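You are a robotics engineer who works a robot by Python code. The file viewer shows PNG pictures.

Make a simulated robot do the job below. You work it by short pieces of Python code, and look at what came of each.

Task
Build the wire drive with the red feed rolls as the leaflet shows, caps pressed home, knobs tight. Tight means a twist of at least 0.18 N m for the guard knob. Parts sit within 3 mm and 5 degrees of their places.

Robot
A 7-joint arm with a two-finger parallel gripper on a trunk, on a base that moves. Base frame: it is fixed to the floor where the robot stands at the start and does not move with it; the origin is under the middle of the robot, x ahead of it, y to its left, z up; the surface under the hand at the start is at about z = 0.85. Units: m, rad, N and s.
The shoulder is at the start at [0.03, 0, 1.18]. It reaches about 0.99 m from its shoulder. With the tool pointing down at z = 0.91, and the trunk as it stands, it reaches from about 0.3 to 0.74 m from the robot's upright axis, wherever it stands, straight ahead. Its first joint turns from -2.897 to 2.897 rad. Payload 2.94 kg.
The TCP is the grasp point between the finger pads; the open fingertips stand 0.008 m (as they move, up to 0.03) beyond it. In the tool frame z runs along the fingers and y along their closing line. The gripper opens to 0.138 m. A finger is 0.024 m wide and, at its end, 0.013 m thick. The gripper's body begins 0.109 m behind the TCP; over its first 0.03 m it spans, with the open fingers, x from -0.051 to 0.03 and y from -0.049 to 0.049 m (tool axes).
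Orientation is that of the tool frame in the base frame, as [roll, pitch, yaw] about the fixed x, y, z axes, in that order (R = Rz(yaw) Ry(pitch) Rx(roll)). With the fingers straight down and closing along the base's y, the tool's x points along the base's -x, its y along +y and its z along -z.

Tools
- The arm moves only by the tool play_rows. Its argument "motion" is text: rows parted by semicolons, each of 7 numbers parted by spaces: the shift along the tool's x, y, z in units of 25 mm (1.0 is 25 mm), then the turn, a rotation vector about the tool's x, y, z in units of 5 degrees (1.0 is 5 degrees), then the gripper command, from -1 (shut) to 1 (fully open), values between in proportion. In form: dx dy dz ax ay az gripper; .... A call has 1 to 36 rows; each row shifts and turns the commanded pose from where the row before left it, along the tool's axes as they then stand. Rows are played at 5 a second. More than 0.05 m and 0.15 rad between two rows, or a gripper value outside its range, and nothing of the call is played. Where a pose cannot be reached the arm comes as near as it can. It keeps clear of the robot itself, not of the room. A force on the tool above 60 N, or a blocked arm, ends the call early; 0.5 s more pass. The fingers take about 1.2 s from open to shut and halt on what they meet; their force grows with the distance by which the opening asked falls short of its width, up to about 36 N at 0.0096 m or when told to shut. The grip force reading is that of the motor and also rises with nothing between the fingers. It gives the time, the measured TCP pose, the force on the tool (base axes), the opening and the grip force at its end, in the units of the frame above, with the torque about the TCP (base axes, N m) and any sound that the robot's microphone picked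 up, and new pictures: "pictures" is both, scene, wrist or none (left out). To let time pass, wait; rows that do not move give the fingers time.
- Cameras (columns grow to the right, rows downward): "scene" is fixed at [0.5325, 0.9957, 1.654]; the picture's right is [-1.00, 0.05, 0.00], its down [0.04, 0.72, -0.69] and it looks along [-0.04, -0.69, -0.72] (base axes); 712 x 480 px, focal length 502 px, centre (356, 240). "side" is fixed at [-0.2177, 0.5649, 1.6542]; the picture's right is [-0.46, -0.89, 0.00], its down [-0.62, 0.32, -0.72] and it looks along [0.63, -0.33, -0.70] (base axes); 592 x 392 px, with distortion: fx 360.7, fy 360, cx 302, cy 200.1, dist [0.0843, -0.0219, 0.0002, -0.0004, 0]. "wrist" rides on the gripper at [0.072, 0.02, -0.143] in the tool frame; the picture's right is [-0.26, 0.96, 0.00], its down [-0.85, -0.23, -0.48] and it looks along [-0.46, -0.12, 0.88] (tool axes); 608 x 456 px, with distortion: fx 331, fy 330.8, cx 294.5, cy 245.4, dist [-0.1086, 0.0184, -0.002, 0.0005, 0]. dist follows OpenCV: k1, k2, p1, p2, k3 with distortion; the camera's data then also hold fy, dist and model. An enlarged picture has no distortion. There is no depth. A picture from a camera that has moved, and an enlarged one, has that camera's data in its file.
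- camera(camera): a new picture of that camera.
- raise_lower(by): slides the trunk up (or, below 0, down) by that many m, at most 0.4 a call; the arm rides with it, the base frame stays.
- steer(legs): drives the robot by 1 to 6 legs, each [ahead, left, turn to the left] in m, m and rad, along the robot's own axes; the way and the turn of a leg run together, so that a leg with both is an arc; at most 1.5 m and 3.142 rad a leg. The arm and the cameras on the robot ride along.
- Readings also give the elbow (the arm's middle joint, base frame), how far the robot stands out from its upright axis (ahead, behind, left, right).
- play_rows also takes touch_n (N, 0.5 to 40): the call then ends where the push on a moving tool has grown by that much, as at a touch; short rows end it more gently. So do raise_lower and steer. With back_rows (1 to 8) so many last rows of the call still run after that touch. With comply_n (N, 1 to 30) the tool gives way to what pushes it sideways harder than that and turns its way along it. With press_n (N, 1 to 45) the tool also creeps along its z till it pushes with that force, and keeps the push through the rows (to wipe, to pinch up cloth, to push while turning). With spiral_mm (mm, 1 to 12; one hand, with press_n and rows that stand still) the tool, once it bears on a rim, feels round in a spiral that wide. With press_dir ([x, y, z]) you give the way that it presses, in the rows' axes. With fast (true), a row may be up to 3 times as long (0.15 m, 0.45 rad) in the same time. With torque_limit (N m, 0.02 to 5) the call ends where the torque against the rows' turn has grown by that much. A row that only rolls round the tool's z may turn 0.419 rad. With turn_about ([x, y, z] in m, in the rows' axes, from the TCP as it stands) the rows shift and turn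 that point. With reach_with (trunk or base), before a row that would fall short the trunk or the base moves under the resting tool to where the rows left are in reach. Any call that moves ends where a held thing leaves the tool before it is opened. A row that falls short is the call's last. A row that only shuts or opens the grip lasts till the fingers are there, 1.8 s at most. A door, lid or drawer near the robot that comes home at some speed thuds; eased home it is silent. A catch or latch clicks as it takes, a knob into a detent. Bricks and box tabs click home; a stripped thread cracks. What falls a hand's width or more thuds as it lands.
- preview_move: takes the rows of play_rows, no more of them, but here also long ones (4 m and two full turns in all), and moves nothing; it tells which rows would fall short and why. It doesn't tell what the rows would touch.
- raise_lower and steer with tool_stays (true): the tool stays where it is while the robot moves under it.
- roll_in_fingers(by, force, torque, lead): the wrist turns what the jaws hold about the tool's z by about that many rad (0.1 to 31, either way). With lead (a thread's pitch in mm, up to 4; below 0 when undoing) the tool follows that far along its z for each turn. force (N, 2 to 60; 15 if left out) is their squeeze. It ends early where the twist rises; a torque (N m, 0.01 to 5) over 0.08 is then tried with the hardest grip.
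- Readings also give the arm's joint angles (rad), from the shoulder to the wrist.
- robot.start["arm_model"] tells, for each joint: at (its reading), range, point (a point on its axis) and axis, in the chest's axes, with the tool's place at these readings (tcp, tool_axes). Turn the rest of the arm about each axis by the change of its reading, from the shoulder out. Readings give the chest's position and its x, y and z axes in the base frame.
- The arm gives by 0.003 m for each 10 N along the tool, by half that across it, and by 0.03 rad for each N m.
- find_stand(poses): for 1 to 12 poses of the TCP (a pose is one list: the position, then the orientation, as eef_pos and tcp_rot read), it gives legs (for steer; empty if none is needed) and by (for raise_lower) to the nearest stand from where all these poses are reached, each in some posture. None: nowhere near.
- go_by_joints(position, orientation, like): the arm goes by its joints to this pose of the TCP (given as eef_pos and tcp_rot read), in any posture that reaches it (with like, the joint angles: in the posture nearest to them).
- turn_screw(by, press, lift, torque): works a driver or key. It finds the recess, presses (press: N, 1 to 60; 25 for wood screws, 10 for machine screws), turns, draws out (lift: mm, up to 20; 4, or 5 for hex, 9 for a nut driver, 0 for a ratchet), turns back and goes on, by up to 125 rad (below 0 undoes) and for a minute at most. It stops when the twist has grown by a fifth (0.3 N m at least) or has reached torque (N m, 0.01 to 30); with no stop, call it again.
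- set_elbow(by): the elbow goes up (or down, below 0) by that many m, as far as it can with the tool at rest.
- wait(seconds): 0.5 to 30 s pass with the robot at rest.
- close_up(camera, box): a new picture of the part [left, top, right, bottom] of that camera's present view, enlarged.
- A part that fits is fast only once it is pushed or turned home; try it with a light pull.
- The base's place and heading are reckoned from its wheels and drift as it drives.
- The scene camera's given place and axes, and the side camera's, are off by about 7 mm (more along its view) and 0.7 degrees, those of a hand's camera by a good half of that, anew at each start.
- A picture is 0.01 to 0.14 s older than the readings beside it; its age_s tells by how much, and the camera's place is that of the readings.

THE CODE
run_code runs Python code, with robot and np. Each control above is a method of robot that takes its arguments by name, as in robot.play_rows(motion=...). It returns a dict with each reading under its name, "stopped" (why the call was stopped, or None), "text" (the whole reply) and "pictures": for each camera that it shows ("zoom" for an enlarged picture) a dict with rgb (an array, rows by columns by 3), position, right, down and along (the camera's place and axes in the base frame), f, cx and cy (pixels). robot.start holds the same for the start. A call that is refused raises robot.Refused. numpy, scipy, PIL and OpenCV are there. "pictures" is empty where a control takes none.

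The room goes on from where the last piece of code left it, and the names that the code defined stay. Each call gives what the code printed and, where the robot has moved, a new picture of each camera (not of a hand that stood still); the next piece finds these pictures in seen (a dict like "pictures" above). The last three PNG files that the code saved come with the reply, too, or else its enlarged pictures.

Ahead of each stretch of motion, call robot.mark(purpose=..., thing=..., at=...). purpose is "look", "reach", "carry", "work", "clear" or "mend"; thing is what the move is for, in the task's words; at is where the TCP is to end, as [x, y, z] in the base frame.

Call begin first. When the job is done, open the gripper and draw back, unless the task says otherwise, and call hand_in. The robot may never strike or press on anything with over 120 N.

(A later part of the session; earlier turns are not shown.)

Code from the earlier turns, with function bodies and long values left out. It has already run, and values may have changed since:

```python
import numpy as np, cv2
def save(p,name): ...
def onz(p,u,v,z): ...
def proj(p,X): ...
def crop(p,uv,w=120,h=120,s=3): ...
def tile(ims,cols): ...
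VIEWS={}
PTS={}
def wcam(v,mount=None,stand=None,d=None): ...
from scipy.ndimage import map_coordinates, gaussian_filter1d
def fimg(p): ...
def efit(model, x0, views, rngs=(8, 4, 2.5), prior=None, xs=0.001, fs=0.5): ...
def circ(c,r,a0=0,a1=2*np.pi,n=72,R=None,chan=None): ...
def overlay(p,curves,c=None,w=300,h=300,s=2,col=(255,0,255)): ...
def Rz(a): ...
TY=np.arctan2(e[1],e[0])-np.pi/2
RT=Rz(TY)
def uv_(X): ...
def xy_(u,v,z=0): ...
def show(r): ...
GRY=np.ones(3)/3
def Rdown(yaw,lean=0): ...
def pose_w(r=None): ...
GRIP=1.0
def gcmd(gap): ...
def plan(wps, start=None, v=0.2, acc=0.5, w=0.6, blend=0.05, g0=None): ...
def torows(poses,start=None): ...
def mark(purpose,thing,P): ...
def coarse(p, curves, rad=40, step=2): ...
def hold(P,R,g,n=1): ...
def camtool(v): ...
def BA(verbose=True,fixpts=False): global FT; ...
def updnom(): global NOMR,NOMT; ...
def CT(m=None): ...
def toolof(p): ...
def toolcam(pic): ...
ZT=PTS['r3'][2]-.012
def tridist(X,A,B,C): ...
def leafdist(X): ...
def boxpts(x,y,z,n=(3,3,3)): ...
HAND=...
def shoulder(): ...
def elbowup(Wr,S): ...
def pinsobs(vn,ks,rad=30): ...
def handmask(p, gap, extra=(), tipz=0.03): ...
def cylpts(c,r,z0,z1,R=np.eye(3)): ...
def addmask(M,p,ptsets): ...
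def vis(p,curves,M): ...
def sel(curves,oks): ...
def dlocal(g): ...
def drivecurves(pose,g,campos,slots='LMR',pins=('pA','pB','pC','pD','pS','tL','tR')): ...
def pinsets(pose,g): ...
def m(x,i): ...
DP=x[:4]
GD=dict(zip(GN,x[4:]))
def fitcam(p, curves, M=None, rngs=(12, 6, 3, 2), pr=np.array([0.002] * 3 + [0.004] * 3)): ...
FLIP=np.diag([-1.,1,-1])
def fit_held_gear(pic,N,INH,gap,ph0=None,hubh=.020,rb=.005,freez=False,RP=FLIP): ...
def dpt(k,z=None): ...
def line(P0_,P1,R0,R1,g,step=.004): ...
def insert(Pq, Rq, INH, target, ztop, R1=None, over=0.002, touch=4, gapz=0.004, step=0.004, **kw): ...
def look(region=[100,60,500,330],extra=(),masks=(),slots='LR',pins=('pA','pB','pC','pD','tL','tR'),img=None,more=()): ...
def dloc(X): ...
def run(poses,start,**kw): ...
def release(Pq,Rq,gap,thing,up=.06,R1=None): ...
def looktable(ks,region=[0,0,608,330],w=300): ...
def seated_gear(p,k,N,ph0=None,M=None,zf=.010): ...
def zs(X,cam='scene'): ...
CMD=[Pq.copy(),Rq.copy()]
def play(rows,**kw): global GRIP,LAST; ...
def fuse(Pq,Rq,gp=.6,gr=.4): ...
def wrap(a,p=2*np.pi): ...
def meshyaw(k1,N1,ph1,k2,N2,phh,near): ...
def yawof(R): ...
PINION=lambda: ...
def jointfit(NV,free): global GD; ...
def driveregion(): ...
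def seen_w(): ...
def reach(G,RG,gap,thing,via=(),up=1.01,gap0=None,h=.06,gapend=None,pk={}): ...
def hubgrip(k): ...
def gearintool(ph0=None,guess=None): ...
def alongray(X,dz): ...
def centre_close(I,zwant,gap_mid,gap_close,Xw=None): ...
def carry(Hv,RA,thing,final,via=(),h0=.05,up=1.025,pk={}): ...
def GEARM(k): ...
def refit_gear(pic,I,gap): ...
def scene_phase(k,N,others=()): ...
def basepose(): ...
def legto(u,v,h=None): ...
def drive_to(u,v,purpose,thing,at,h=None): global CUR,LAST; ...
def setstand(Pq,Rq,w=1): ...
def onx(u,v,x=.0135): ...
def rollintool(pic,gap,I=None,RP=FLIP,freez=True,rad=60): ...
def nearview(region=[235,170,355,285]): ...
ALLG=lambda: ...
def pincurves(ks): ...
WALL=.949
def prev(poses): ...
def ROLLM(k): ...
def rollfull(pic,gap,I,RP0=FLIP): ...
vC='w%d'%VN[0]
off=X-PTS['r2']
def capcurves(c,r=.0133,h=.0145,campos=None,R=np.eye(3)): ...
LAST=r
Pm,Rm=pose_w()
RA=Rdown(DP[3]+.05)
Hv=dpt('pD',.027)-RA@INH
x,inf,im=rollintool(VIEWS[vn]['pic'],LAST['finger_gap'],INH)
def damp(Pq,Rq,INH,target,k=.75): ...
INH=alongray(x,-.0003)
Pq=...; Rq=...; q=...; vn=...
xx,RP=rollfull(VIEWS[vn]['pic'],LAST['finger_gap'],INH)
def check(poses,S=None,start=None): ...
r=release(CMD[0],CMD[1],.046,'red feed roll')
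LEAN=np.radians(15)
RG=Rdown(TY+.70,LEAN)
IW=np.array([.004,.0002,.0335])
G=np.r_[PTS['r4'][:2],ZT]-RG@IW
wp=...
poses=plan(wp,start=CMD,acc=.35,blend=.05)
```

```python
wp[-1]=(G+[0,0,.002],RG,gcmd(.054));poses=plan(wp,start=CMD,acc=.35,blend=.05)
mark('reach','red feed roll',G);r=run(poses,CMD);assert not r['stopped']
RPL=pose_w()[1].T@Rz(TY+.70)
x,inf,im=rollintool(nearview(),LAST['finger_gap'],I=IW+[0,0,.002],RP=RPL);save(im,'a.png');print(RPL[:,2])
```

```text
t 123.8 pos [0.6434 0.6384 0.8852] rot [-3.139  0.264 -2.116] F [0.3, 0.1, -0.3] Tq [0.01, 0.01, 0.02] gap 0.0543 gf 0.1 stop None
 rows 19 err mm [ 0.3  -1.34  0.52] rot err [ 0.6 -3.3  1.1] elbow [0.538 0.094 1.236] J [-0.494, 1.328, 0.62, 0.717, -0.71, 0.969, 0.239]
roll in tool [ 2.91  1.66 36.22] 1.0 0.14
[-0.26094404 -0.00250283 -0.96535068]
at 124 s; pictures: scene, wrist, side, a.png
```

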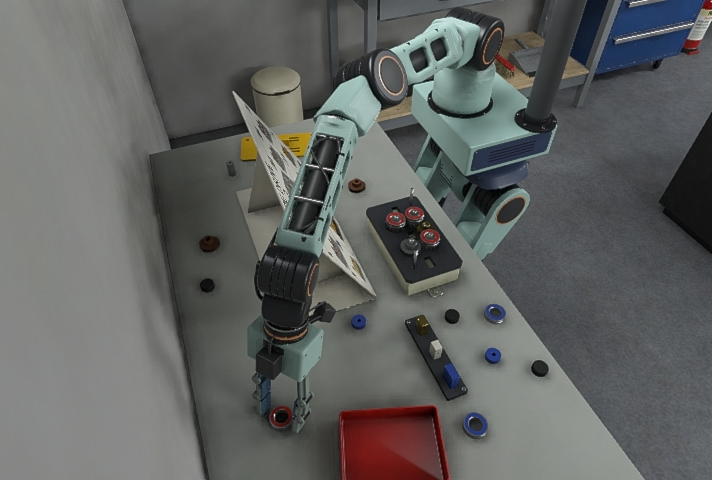

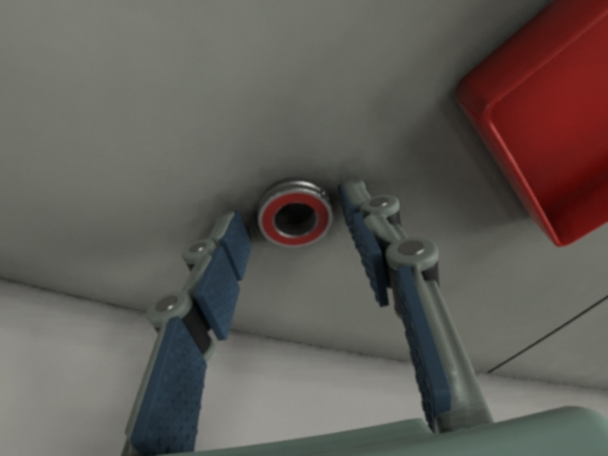

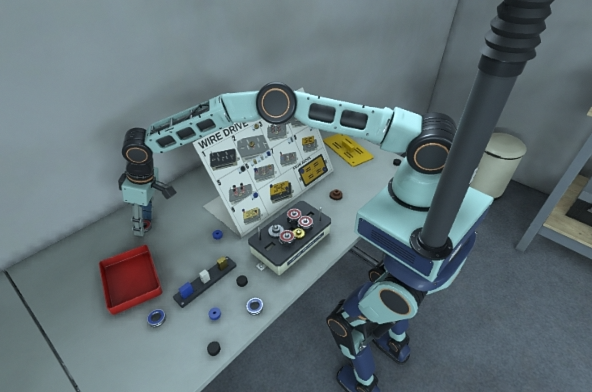

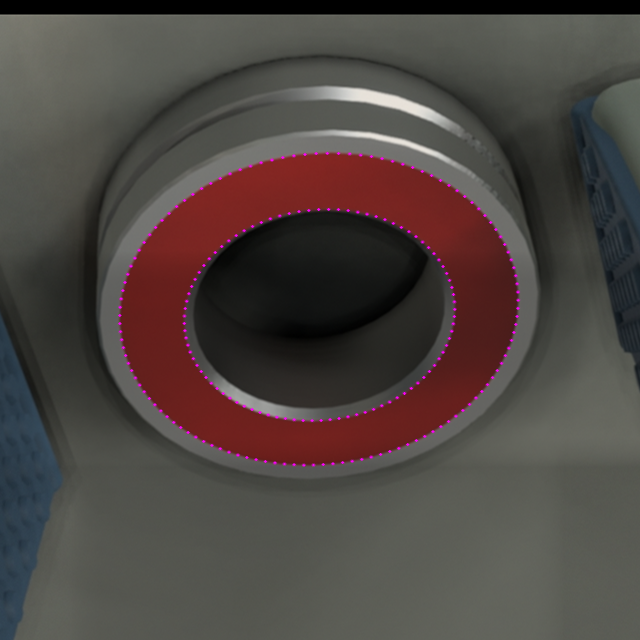

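```python
fuse(np.r_[PTS['r4'][:2],ZT]-pose_w()[1]@x,pose_w()[1],gp=.6,gr=.2)
d=x-np.array([.0045,.0002,.0340])
r=play([np.r_[d/.025,0,0,0,gcmd(.047)],np.r_[np.zeros(6),gcmd(.032)]]);show(r)
assert .0375<LAST['finger_gap']<.0415
x,inf,im=rollintool(nearview(),LAST['finger_gap'],I=IW,RP=RPL);INH=x.copy()
RA=Rdown(DP[3]+.33,LEAN);Hv=dpt('pC',.0275)-RA@INH;P=CMD[0]
wp=[(P+[0,0,.04],None,None),(P+xy_(-.05,0,.11),None,None),(xy_(.58,.33,1.02),Rdown(TY+.5,LEAN),None),(np.r_[Hv[:2],1.015],RA,None),(Hv,RA,None)]
poses=plan(wp,start=CMD,acc=.3,blend=.04);c=check(poses);prev(poses)
mark('carry','red feed roll',dpt('pC',.010)-RA@INH);r=run(poses+hold(Hv,RA,GRIP,2),CMD);assert not r['stopped']
ALLR=lambda:ROLLM('pA')+ROLLM('pB')+ROLLM('pD')
vn,q,Pq,Rq=look(driveregion(),extra=[cylpts(INH,.021,0,.013,RPL)],masks=ALLG()+ALLR(),slots='LMR',pins=('tL','tR'));fuse(Pq,Rq,gr=.25);setstand(Pq,Rq)
xx,RP=rollfull(VIEWS[vn]['pic'],LAST['finger_gap'],INH,RPL);print(dloc(Pq+Rq@xx[:3]).round(2),dloc(Pq+Rq@INH).round(2),Rq@RP[:,2])
save(overlay(q,[circ(dpt('pC'),GD['rp']),circ(dpt((.0211,.0357,.0215)),.0109)],dpt('pC'),640,640,1),'b.png')
```

```text
actual-cmd [ 0.25 -2.28  0.33] [ 0.6 -3.3  1.1]
t 124.5 pos [0.6443 0.6413 0.8827] rot [-3.139  0.264 -2.118] F [-0.2, -1.0, 0.3] Tq [0.0, 0.04, 0.0] gap 0.0388 gf 21.3 stop None
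roll in tool [ 4.28  0.24 34.34] 0.99 0.33
rows 17 clear: hand-leaflet 0.060 at [0.563 0.302 1.019] forearm-leaflet 0.052 wall 0.083 reach 0.308..0.690 elbow out 0.077
every row is in reach
t 128.4 pos [0.3902 0.3282 0.968 ] rot [-3.141  0.259 -2.488] F [-0.4, -0.2, -1.9] Tq [0.0, 0.0, -0.02] gap 0.0388 gf 21.0 stop None
 rows 19 err mm [-0.5   2.56  1.6 ] rot err [-2.2  1.9  2.4] elbow [ 0.332 -0.019  1.524] J [-0.489, 0.257, 0.494, 2.433, -0.81, 0.379, 1.37]
w44 {'med': 0.29, 'inl': 0.97, 'n': 322} vis-read mm [ 0.99 -0.28 -0.47] rot [-0.5  1.6 -0.5] tilt [240.7  83. ]
actual-cmd [0.49 2.27 1.13] [-2.7  3.4  2. ]
stand [ 0.0033 -0.0028  0.0107]
roll in tool [ 4.16  0.15 34.61  7.36 -2.51] 1.0 0.12
[22.09 37.63 28.38] [21.87 37.66 28.61] [3.48678962e-04 6.14517335e-03 9.99981057e-01]
at 128 s; pictures: scene, wrist, side, b.png
```

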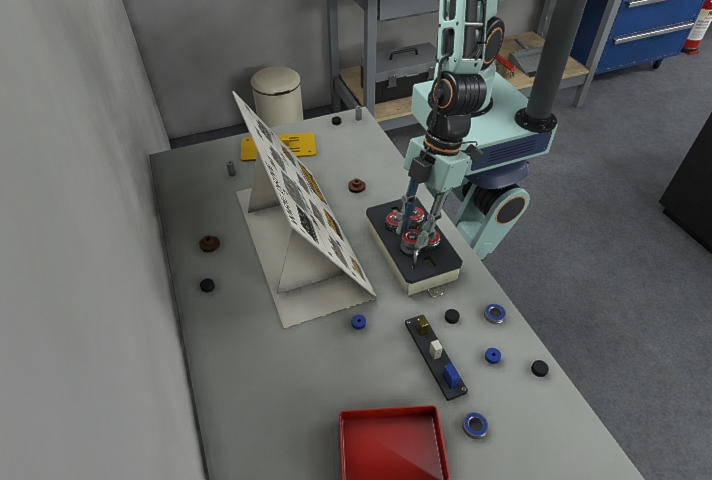

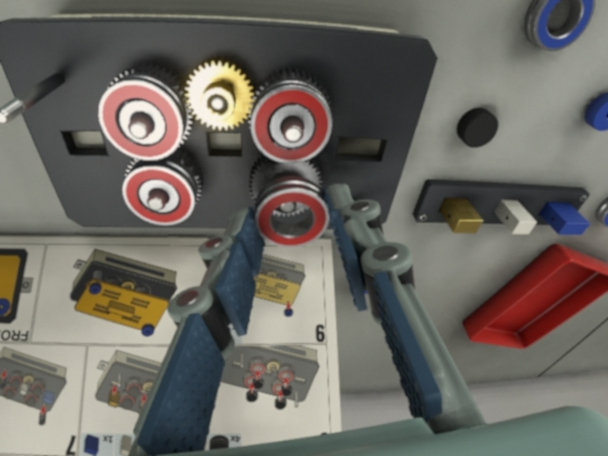

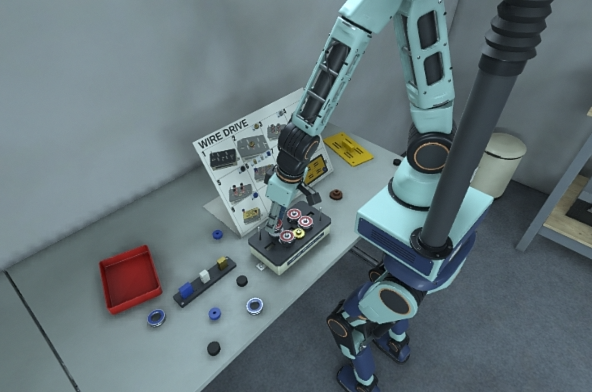

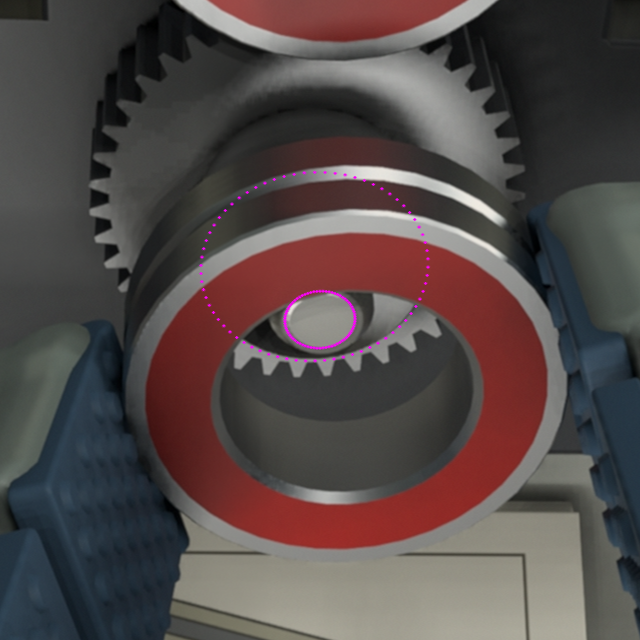

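```python
def ease(Pq,Rq,INH,target,k=.85,R1=None,step=.003):
    R1=Rq if R1 is None else R1;T1=damp(Pq,Rq,INH,target,k);poses=line(Pq,T1-R1@INH,Rq,R1,GRIP,step)
    r=play(torows(poses+poses[-1:],start=(Pq,Rq)),touch_n=5);show(r);return r
INH=alongray(xx[:3],-.0004);TG=dpt((.0210,.0357,.010))
ease(Pq,Rq,INH,np.r_[TG[:2],dpt('pC',.0237)[2]])
def lk(): return look(driveregion(),extra=[cylpts(INH,.021,0,.013,RPL)],masks=ALLG()+ALLR(),slots='LMR',pins=('tL','tR'))
vn,q,Pq,Rq=lk();c=dloc(Pq+Rq@INH);print(c)
assert np.hypot(c[0]-21,c[1]-35.7)<1.0
r=insert(Pq,Rq,INH,damp(Pq,Rq,INH,TG,.6),Pq[2]+(Rq@INH)[2]-.002,touch=7,over=.0012,gapz=.001,step=.003)
vn,q,Pq,Rq=lk();xx,RP=rollfull(VIEWS[vn]['pic'],LAST['finger_gap'],INH,RPL);print(dloc(Pq+Rq@xx[:3]))
save(tile([crop(q,proj(q,dpt('pC',.022)),640,640,1),crop(zs(dpt('pC'),'scene'),(356,240),320,320,2)],2),'a.png')
```

```text
t 129.3 pos [0.3907 0.3265 0.9624] rot [-3.139  0.259 -2.488] F [0.0, 0.6, -0.3] Tq [-0.04, 0.02, 0.01] gap 0.0388 gf 20.8 stop None
w45 {'med': 0.25, 'inl': 0.95, 'n': 317} vis-read mm [ 0.58 -0.35  0.49] rot [0.7 2.5 0.4] tilt [240.8  82.7]
[21.5272798  35.76674427 24.07950909]
t 131.2 pos [0.3916 0.3254 0.9486] rot [-3.141  0.261 -2.488] F [-0.9, 0.1, 1.4] Tq [0.04, 0.0, -0.02] gap 0.0388 gf 20.9 stop stopped in row 6: the force on the tool changed by as much as was asked; the commanded pose now lies on the row's line, as far along as the tool got
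went down 13.8 of 14.1 mm to seat
w46 {'med': 0.24, 'inl': 0.94, 'n': 285} vis-read mm [-0.57  0.29 -0.32] rot [-0.1  1.8 -0.2] tilt [242.5  84.1]
roll in tool [ 4.11  0.2  34.44  2.97 -5.03] 1.0 0.13
[21.44968847 35.56112295  9.31360988]
at 131 s; pictures: scene, wrist, side, a.png
```

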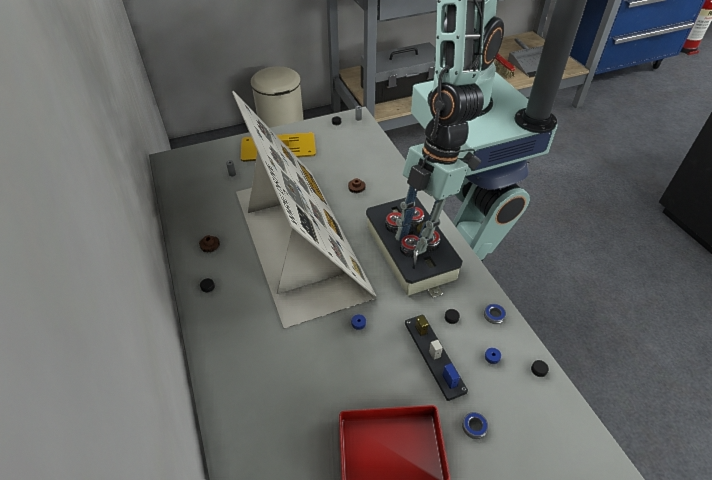

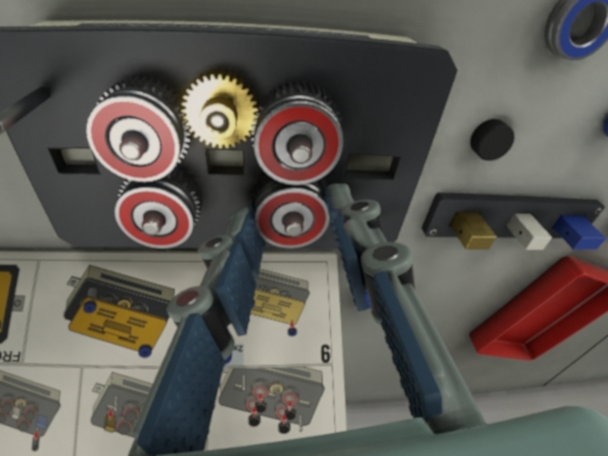

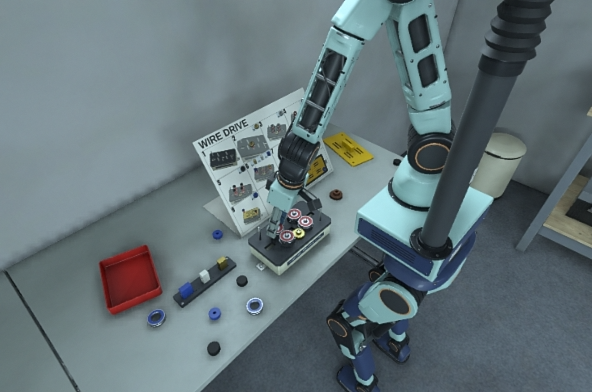

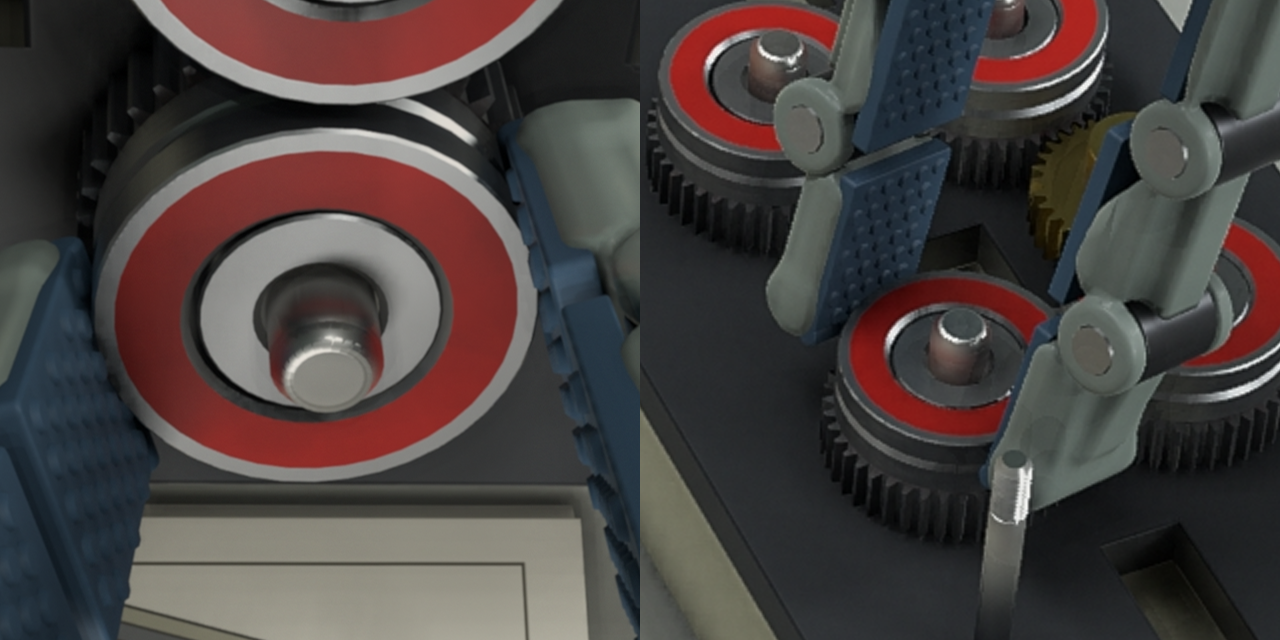

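```python
p=wcam(VIEWS[vC]);lo=xy_(.93,0,ZT)
for v in(.0,.05,.1):
    us=np.arange(.93,.975,.0005);uv=proj(p,np.array([xy_(u,v,ZT)+off for u in us]))
    val=map_coordinates(fimg(p).mean(2),[uv[:,1]-.5,uv[:,0]-.5],order=1);print(v,us[np.argmin(np.diff(val))].round(4),us[np.argmax(np.diff(val))].round(4),val.min().round(),val[0].round())
r=release(CMD[0],CMD[1],.046,'red feed roll');show(r)
RG=Rdown(TY-.05);G=np.r_[PTS['c2'][:2],ZT+.0345];P=CMD[0]
wp=[(P+[0,0,.05],CMD[1],gcmd(.046)),(xy_(.55,.165,1.06),Rdown(TY+.2,.05),gcmd(.046)),(xy_(.66,.13,1.19),RG,gcmd(.046)),(xy_(.80,.09,1.19),RG,gcmd(.046)),(np.r_[G[:2],1.04],RG,gcmd(.046)),(G,RG,gcmd(.042))]
poses=plan(wp,start=CMD,acc=.35,blend=.06);c=check(poses);prev(poses)
```

```text
0.0 0.9485 0.9525 13.0 65.0
0.05 0.9595 0.9525 0.0 68.0
0.1 0.93 0.93 0.0 0.0
t 131.8 pos [0.3916 0.3254 0.9486] rot [-3.141  0.261 -2.488] F [-0.1, 0.0, 0.4] Tq [0.01, -0.01, -0.02] gap 0.0458 gf 0.1 stop None
rows 23 clear: hand-leaflet 0.046 at [0.767 0.1   1.185] forearm-leaflet 0.054 wall 0.013 reach 0.306..0.677 elbow out 0.081
every row is in reach
at 132 s; pictures: scene, wrist, side
```

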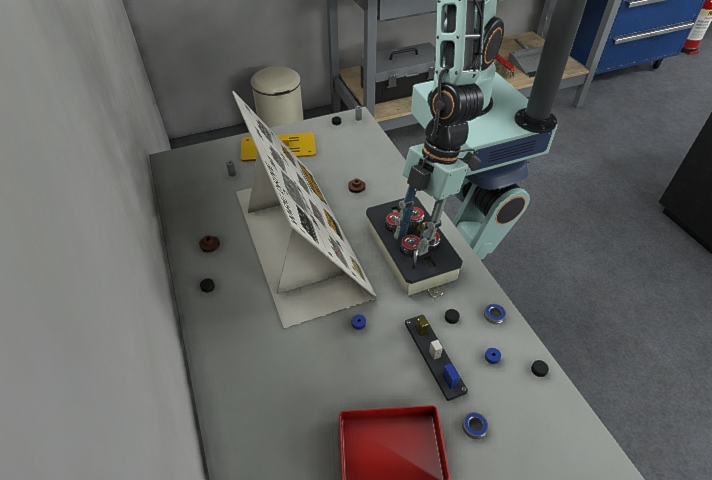

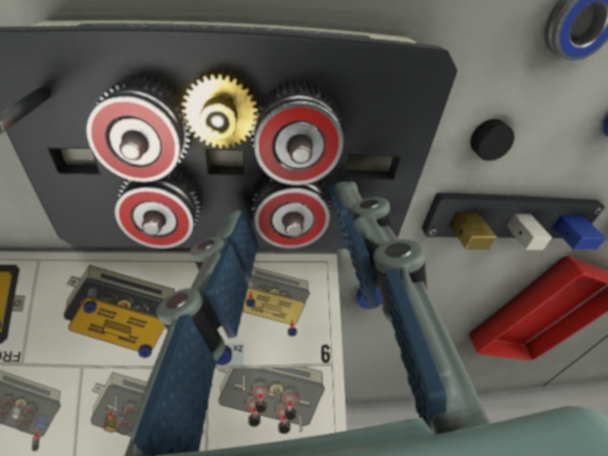

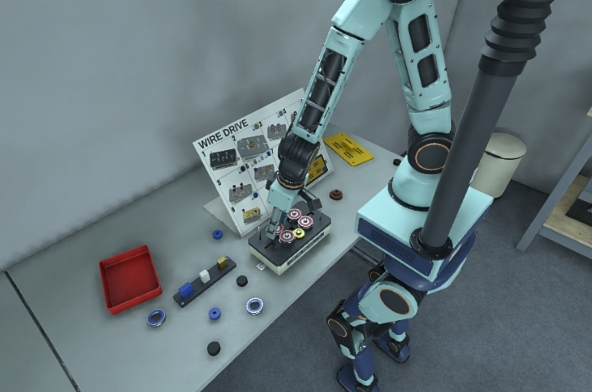

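```python
WALL=.952
wp[0]=(P+[0,0,.08],Rdown(DP[3]+.33,.08),gcmd(.046));wp[1]=(xy_(.56,.155,1.09),Rdown(TY+.15,0),gcmd(.046))
poses=plan(wp,start=CMD,acc=.35,blend=.06);c=check(poses);assert c[0]>.03 and c[5]>.07
mark('reach','cap',G);r=run(poses,CMD);assert not r['stopped']
pic=nearview();q=toolcam(pic)
I=np.array([0,0,.0345]);cv=capcurves(I,.0135,.0125,q['position'],FLIP);d=coarse(q,cv,50);I=onz(q,*(proj(q,I)+d),I[2]);print(I)
save(overlay(q,capcurves(I,.0135,.0125,q['position'],FLIP),I,500,500,2),'a.png')
```

```text
rows 23 clear: hand-leaflet 0.046 at [0.766 0.1   1.186] forearm-leaflet 0.054 wall 0.016 reach 0.309..0.677 elbow out 0.084
t 136.8 pos [0.8097 0.3601 0.8824] rot [-3.136e+00  3.000e-03 -2.865e+00] F [0.0, 0.7, -0.8] Tq [-0.01, -0.01, -0.01] gap 0.0423 gf 0.0 stop None
 rows 23 err mm [ 1.78  1.82 -1.39] rot err [-4.5 -4.5  2.6] elbow [ 0.583 -0.051  1.277] J [-0.075, 1.223, 0.45, 0.866, -0.476, 1.131, 0.501]
[ 0.00064674 -0.00158617  0.0345    ]
at 137 s; pictures: scene, wrist, side, a.png
```

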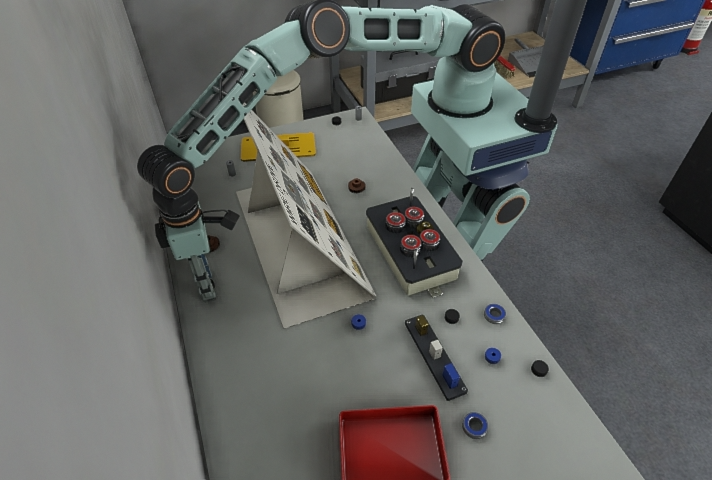

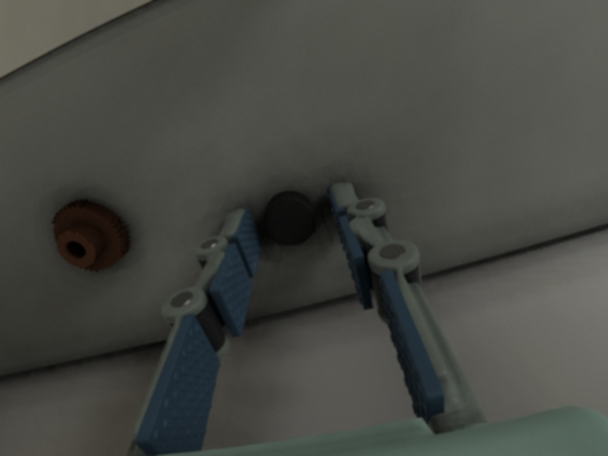

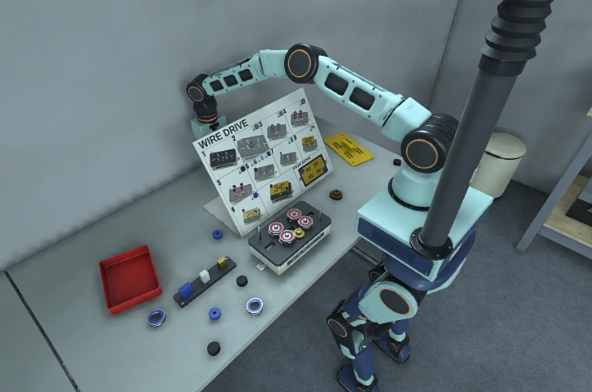

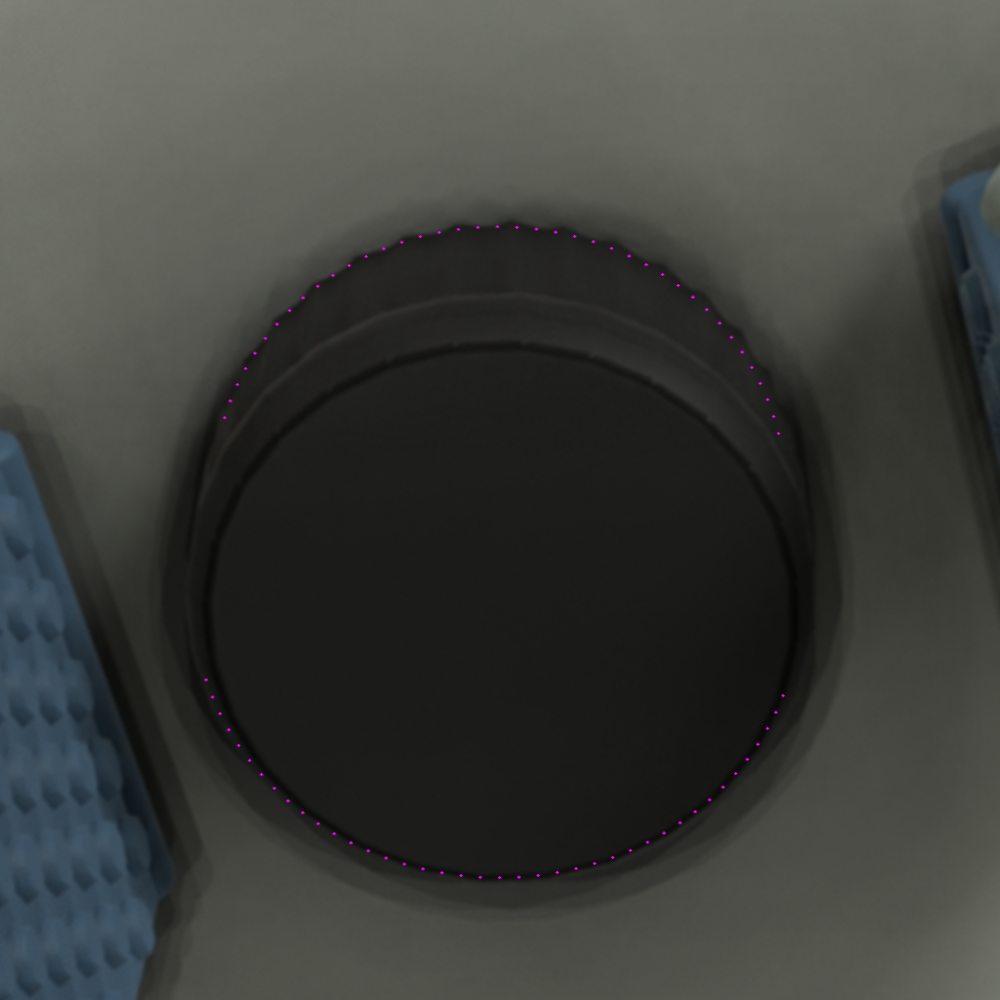

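```python
def capmodel(c,g,campos,R=np.eye(3),near=True):
    r1,h1,r2,h2=g;v=R.T@(campos-c);a=np.arctan2(v[1],v[0]);c=np.array(c)
    out=[circ(c+R@[0,0,h2],r2,a0=a+np.pi/2+.5,a1=a+3*np.pi/2-.5,n=40,R=R,chan=-GRY),circ(c,r1,a0=a-np.pi/2+.3,a1=a+np.pi/2-.3,n=50,R=R,chan=-GRY)]
    if near: out.append(circ(c+R@[0,0,h2],r2,a0=a-np.pi/2+.3,a1=a+np.pi/2-.3,n=40,R=R))
    return out
vs=[wcam(VIEWS[n]) for n in('scene0','side0','wrist0','w1')];ims=[];GC=[]
for k in('c3','c4'):
    vv=vs if k=='c3' else [vs[0],vs[1],vs[3]]
    m=lambda x,i:capmodel(np.r_[x[:2],ZT],(x[2],0,x[3],x[4]),vv[i]['position'],near=False)
    x,inf=efit(m,np.r_[PTS[k][:2],.0136,.013,.0135],vv,rngs=(6,3,2));print(k,x[:2]-PTS[k][:2],(x[2:]*1000).round(2),inf['inl']);PTS[k][:2]=x[:2];GC.append(x[2:])
    for i,p in enumerate(vv): ims.append(np.clip(overlay(p,m(x,i),np.r_[x[:2],ZT+.006],160,160,2).astype(float)*1.6,0,255).astype(np.uint8))
save(tile(ims,4),'a.png')
im=crop(q,proj(q,I+[0,0,-.007]),420,420,2).astype(float);save(np.clip((im-10)*4.5,0,255).astype(np.uint8),'b.png')
```

```text
c3 [-0.00162715 -0.00197827] [13.63 13.75 11.79] 1.0
c4 [-0.00201079 -0.00021017] [13.65 13.68 11.9 ] 1.0
at 137 s; pictures: a.png, b.png
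```

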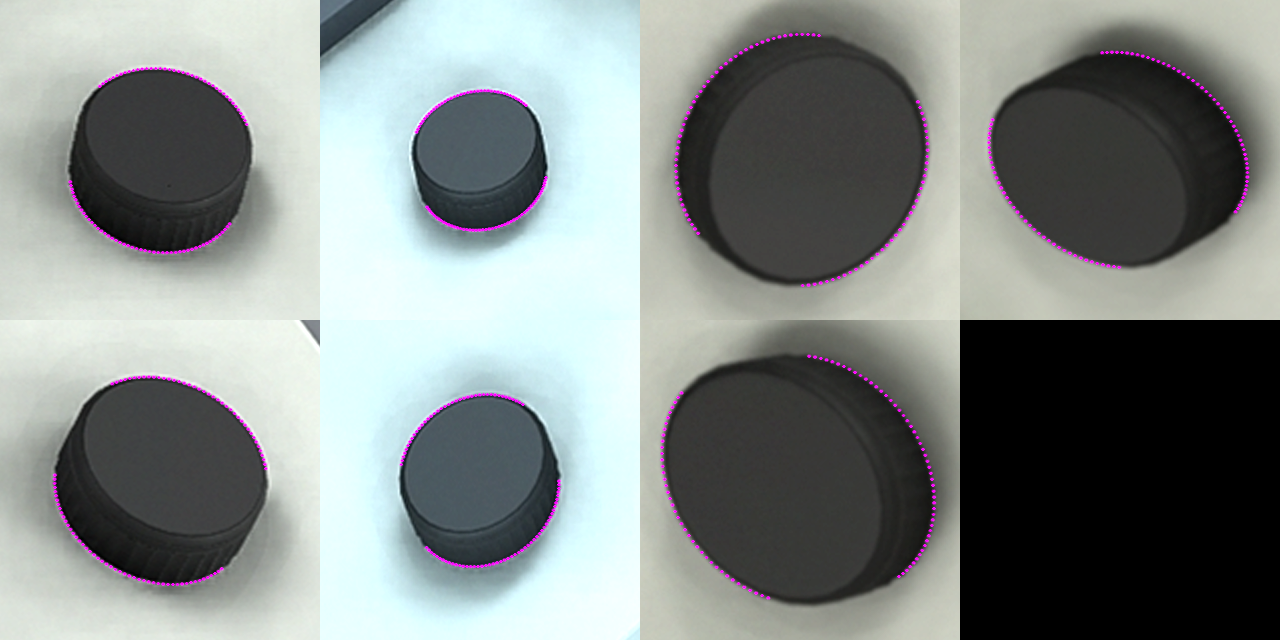

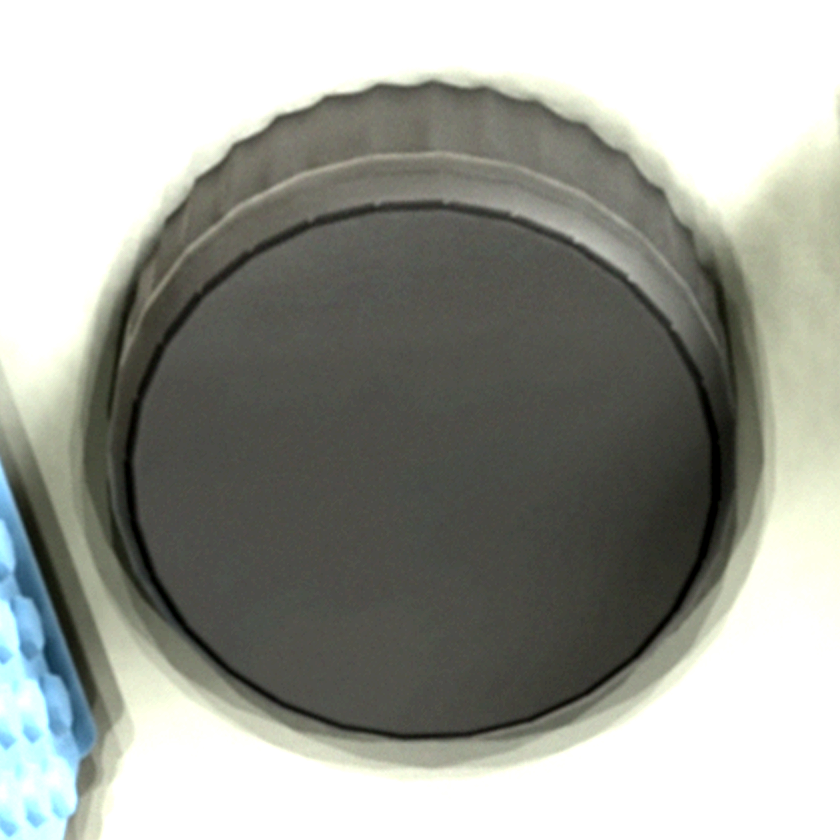

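```python
def capm(x,rt,campos,R=FLIP):
    c=np.array(x[:3]);v=R.T@(campos-c);a=np.arctan2(v[1],v[0])
    return [circ(c+R@[0,0,.013],rt,n=120,R=R,chan=GRY),circ(c,.0136,a0=a-np.pi/2+.4,a1=a+np.pi/2-.4,n=30,R=R,chan=-GRY)]
def bright(pic,g=4):
    p=dict(pic);p.pop('_f',None);f=pic['rgb'].astype(np.float32);p['rgb']=np.clip(90*np.log1p(f/12),0,255).astype(np.uint8);fimg(p);return p
q=toolcam(bright(pic));I0=alongray(I,.0329-I[2])
x,inf=efit(lambda x,i:capm(np.r_[x[:2],.0329],x[2],q['position']),np.r_[I0[:2],.0127],[q],rngs=(6,3,2));print(x*1000,inf['inl'],inf['med']);RCT=x[2]
def capintool(pic,gap,I=None,freez=True,rad=50):
    q=toolcam(bright(pic));M=handmask(pic,gap+.001);I=np.array([0,0,.0335]) if I is None else np.array(I);m0=lambda x:capm(x,RCT,q['position'])
    if rad:
        cs=capmodel(I,(.0136,0,.0137,.0119),q['position'],FLIP,near=False)+m0(I)[:1];d=coarse(q,sel(cs,vis(q,cs,M)),rad);I=onz(q,*(proj(q,I)+d),I[2])
    oks=vis(q,m0(I),M);x,inf=efit(lambda x,i:sel(m0(x),oks),I,[q],rngs=(5,3,2),prior=np.array([.003,.003,.003 if freez else 1e-6]))
    print('cap in tool',(x*1000).round(2),round(inf['inl'],2),round(inf['med'],2));return x,inf,overlay(q,sel(m0(x),oks),x+[0,0,-.008],w=420,h=420,s=1)
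x,inf,im=capintool(pic,LAST['finger_gap'],rad=50)
centre_close(x,.0333,.034,.0165,np.r_[PTS['c2'][:2],ZT])
assert .025<LAST['finger_gap']<.029
x,inf,im2=capintool(nearview(),LAST['finger_gap']);INH=x.copy();save(tile([im,im2],2),'a.png');assert inf['inl']>.7
RA=Rdown(DP[3]+.3);Hv=dpt('pC')+[0,0,.006]-RA@INH
poses=carry(Hv,RA,'cap',dpt('pC',.022)-RA@INH,h0=1.04,via=[(xy_(.80,.09,1.195),CMD[1],None),(xy_(.66,.125,1.195),Rdown(TY+.1),None),(xy_(.53,.17,1.07),RA,None)],up=1.015,pk=dict(blend=.06));prev(poses)
r=run(poses+hold(Hv,RA,GRIP,1),CMD);assert not r['stopped']
ALLR=lambda:ROLLM('pA')+ROLLM('pB')+ROLLM('pC')+ROLLM('pD')
def lk(img=None): return look(driveregion(),extra=[cylpts(INH,.0145,-.014,0)],masks=ALLG()+ALLR(),slots='LMR',pins=('tL','tR'),img=img)
vn,q,Pq,Rq=lk();fuse(Pq,Rq,gr=.25);setstand(Pq,Rq)
x,inf,im=capintool(VIEWS[vn]['pic'],LAST['finger_gap'],INH,rad=0);print(dloc(Pq+Rq@x).round(2),dloc(Pq+Rq@INH).round(2))
def xcheck(Xb,r_,h_,k,w=130):
    ims=[]
    for cam in('scene','side'):
        ps=zs(Xb,cam);ims.append(overlay(bright(ps),[circ(Xb,r_,n=50),circ(Xb+[0,0,h_],r_,n=50),circ(dpt(k),.003,n=16)],Xb,w,w,4))
    return ims
save(tile([im]+xcheck(Pq+Rq@x,.0136,.012,'pC'),3),'b.png')
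```

```text
[ 1.07794084 -1.26564672 12.65884551] 0.8666666666666667 0.40832400221932275
cap in tool [ 1.16 -1.24 32.71] 0.86 0.42
actual-cmd [ 0.77  1.51 -1.79] [-4.5 -4.5  2.6]
t 137.6 pos [0.8082 0.3573 0.8844] rot [-3.136  0.005 -2.865] F [0.5, -0.1, -0.3] Tq [-0.03, 0.0, -0.01] gap 0.0274 gf 35.9 stop None
cap in tool [ 0.61  0.16 34.85] 0.8 0.45
rows 22 clear: hand-leaflet 0.051 at [0.762 0.1   1.191] forearm-leaflet 0.056 wall 0.016 reach 0.375..0.677 elbow out 0.098
every row is in reach
t 142.4 pos [0.3953 0.3291 0.9773] rot [ 3.138  0.    -2.524] F [-1.3, 0.1, -0.2] Tq [0.04, -0.02, 0.0] gap 0.0274 gf 35.6 stop None
 rows 23 err mm [0.6  0.11 1.93] rot err [ 2.9  2.1 -3.6] elbow [ 0.383 -0.039  1.51 ] J [-0.208, 0.375, 0.702, 2.229, -0.394, 0.656, 0.897]
w49 {'med': 0.29, 'inl': 0.96, 'n': 297} vis-read mm [-0.    0.73 -0.06] rot [1.1 0.4 0.6] tilt [-1.1  4.6]
actual-cmd [0.6  0.84 1.86] [ 4.   2.5 -3. ]
stand [ 0.0033 -0.0027  0.0107]
cap in tool [ 0.73  0.23 34.48] 0.86 0.41
[21.48 36.5  38.14] [21.62 36.47 37.76]
at 142 s; pictures: scene, wrist, side, a.png, b.png
```

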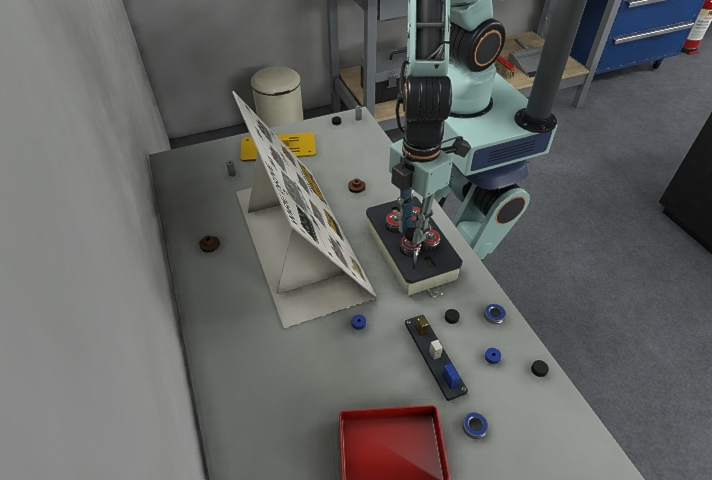

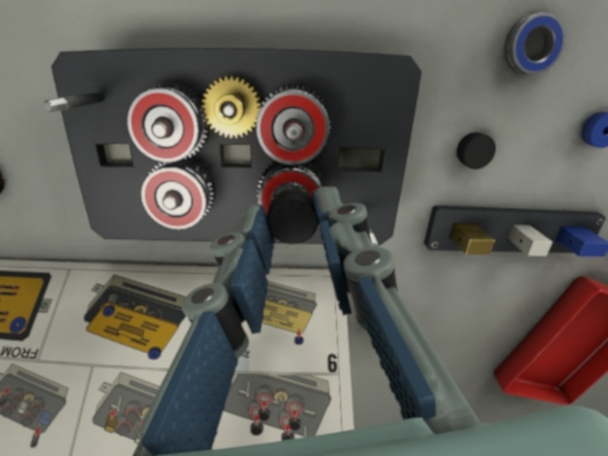

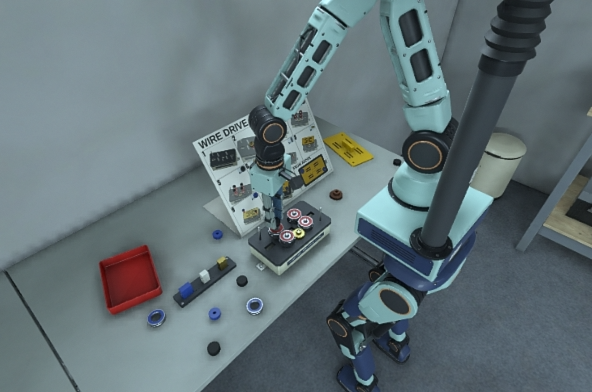

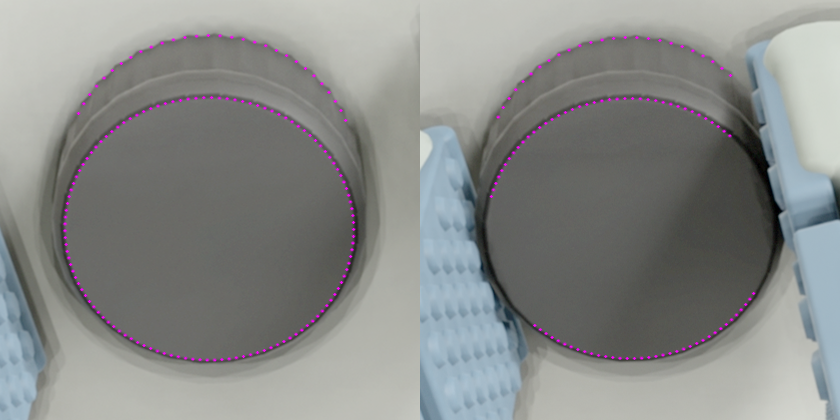

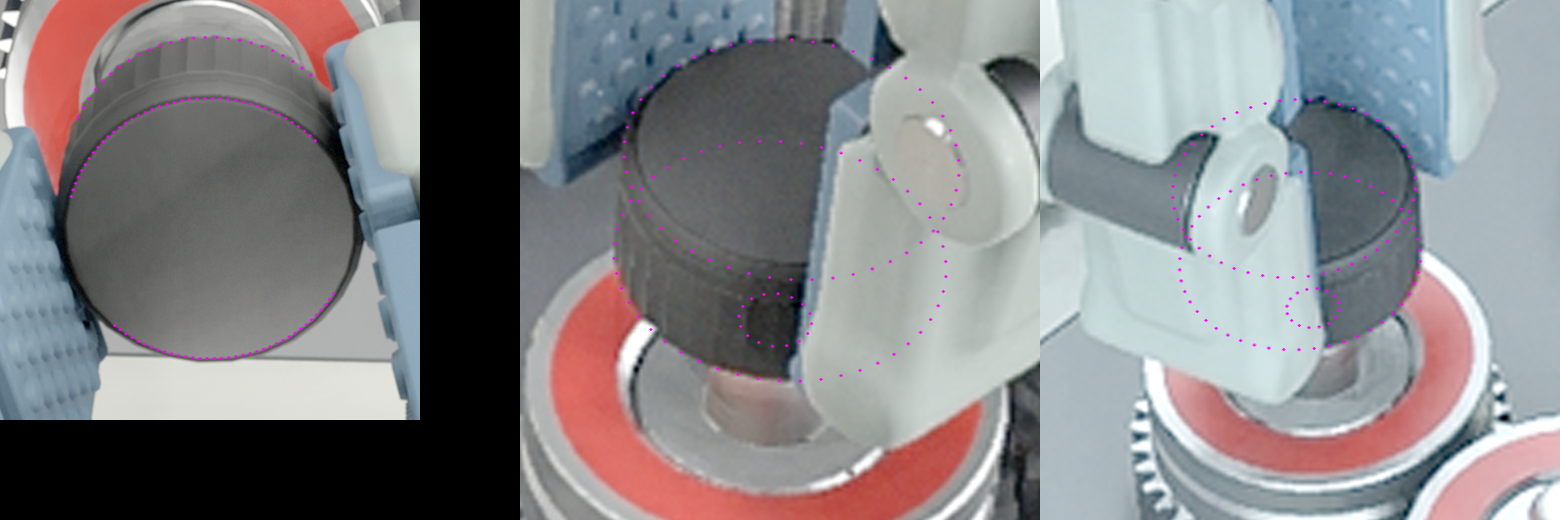

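```python
INH=np.array([.0007,.0002,.0346]);TG=dpt('pC',.022)
ease(Pq,Rq,INH,dpt('pC')+[0,0,.002],k=.7)
vn,q,Pq,Rq=lk();c=dloc(Pq+Rq@INH);print(c,dloc(TG))
assert np.linalg.norm((c-dloc(TG))[:2])<1.0
r=insert(Pq,Rq,INH,damp(Pq,Rq,INH,TG,.7),Pq[2]+(Rq@INH)[2]-.002,touch=5,over=.001,gapz=.001,step=.002);print(r['text'])
vn,q,Pq,Rq=lk();x,inf,im=capintool(VIEWS[vn]['pic'],LAST['finger_gap'],INH,rad=0);print(dloc(Pq+Rq@x).round(2),dloc(Pq+Rq@INH).round(2))
save(tile([im]+xcheck(Pq+Rq@x,.0136,.012,'pC'),3),'b.png')
```

```text
t 143.4 pos [0.3939 0.33   0.9694] rot [ 3.14   0.    -2.524] F [0.9, -0.2, -0.2] Tq [0.01, -0.02, 0.05] gap 0.0274 gf 35.6 stop None
w50 {'med': 0.36, 'inl': 0.96, 'n': 298} vis-read mm [-0.3  -0.64  0.95] rot [1.8 0.8 1. ] tilt [-0.6  3.4]
[19.79541684 36.65409665 31.11994446] [20.81417485 35.71141732 22.        ]
Traceback (most recent call last):
  File "code75", line 5, in <module>
    assert np.linalg.norm((c-dloc(TG))[:2])<1.0
           ^^^^^^^^^^^^^^^^^^^^^^^^^^^^^^^^^^^^
AssertionError
at 143 s; pictures: scene, wrist, side, 1135_zoom.png, 1136_zoom.png, 1137_zoom.png
```

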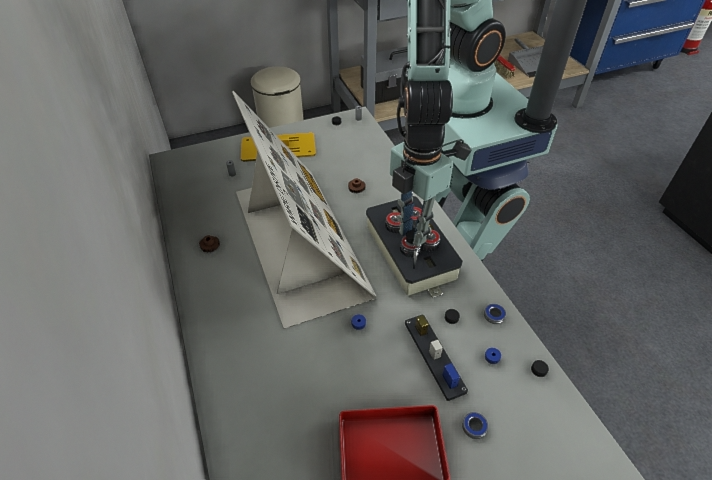

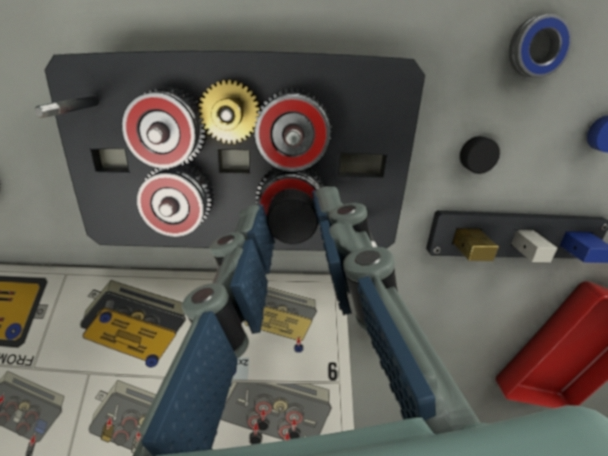

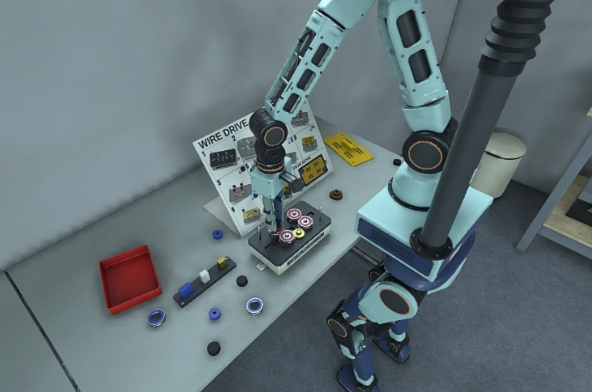

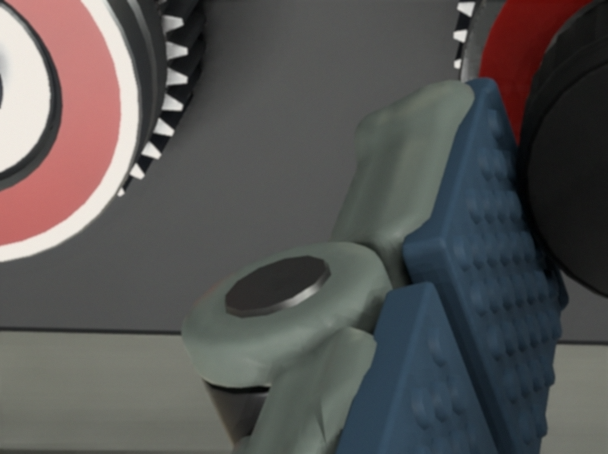

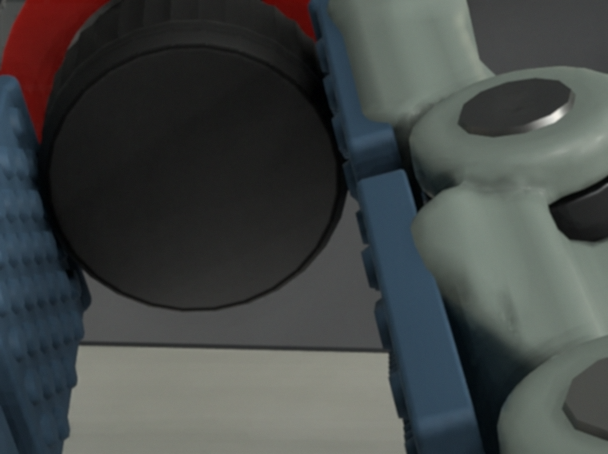

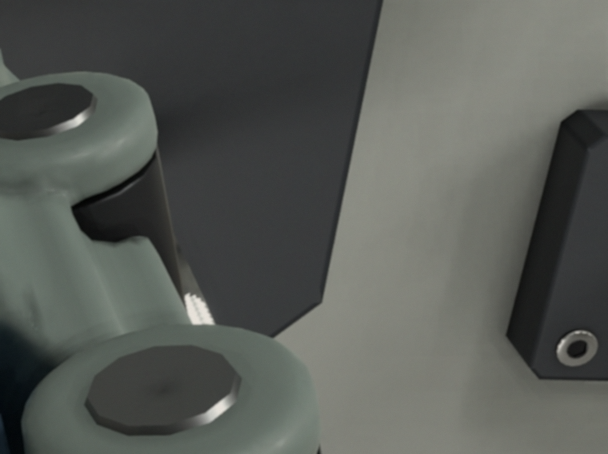

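```python
r=insert(Pq,Rq,INH,damp(Pq,Rq,INH,TG,.8),Pq[2]+(Rq@INH)[2]-.0015,touch=5,over=.001,gapz=.001,step=.002);print(r['text'])
vn,q,Pq,Rq=lk();x,inf,im=capintool(VIEWS[vn]['pic'],LAST['finger_gap'],INH,rad=0);print(dloc(Pq+Rq@x).round(2),dloc(Pq+Rq@INH).round(2))
save(tile([im]+xcheck(Pq+Rq@x,.0136,.012,'pC'),3),'b.png')
```

```text
t 145.3 pos [0.3951 0.3283 0.9621] rot [ 3.138  0.    -2.524] F [0.2, 0.1, 2.1] Tq [0.0, 0.0, 0.01] gap 0.0274 gf 36.2 stop stopped in row 6: the force on the tool changed by as much as was asked; the commanded pose now lies on the row's line, as far along as the tool got
went down 7.3 of 9.1 mm to seat
time: 145.3
eef_pos: [0.3951, 0.3283, 0.9621]
tcp_rot: [3.138, 0.0, -2.524]
force: [0.2, 0.1, 2.1]
wrist_torque: [0.0, 0.0, 0.01]
finger_gap: 0.0274
grasp_force: 36.2
joint angles: [-0.239, 0.407, 0.667, 2.239, -0.433, 0.618, 0.93]
elbow: [0.3756, 0.0989, 1.5008]
joints allow a turn about the tool's z of: [3.316, -4.538]
trunk travel left (down, up): [-0.402, 0.052]
robot x, y, heading: [0.2167, -0.0165, 0.321]
stands out: [0.332, 0.283, 0.325, 0.283]
chest position: [0.2178, -0.0173, 1.1805]
chest axes: [[0.9486, 0.3165, 0.0], [-0.3165, 0.9486, -0.0001], [-0.0001, 0.0, 1.0]]
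stops so far: 1
stopped in row 6: the force on the tool changed by as much as was asked; the commanded pose now lies on the row's line, as far along as the tool got
w51 {'med': 0.4, 'inl': 0.96, 'n': 294} vis-read mm [0.12 0.33 0.37] rot [ 1.2 -0.4  0.7] tilt [-0.3  4.5]
cap in tool [ 0.69  0.22 34.58] 0.96 0.22
[21.13 35.51 23.26] [21.12 35.49 23.24]
at 145 s; pictures: scene, wrist, side, b.png
```

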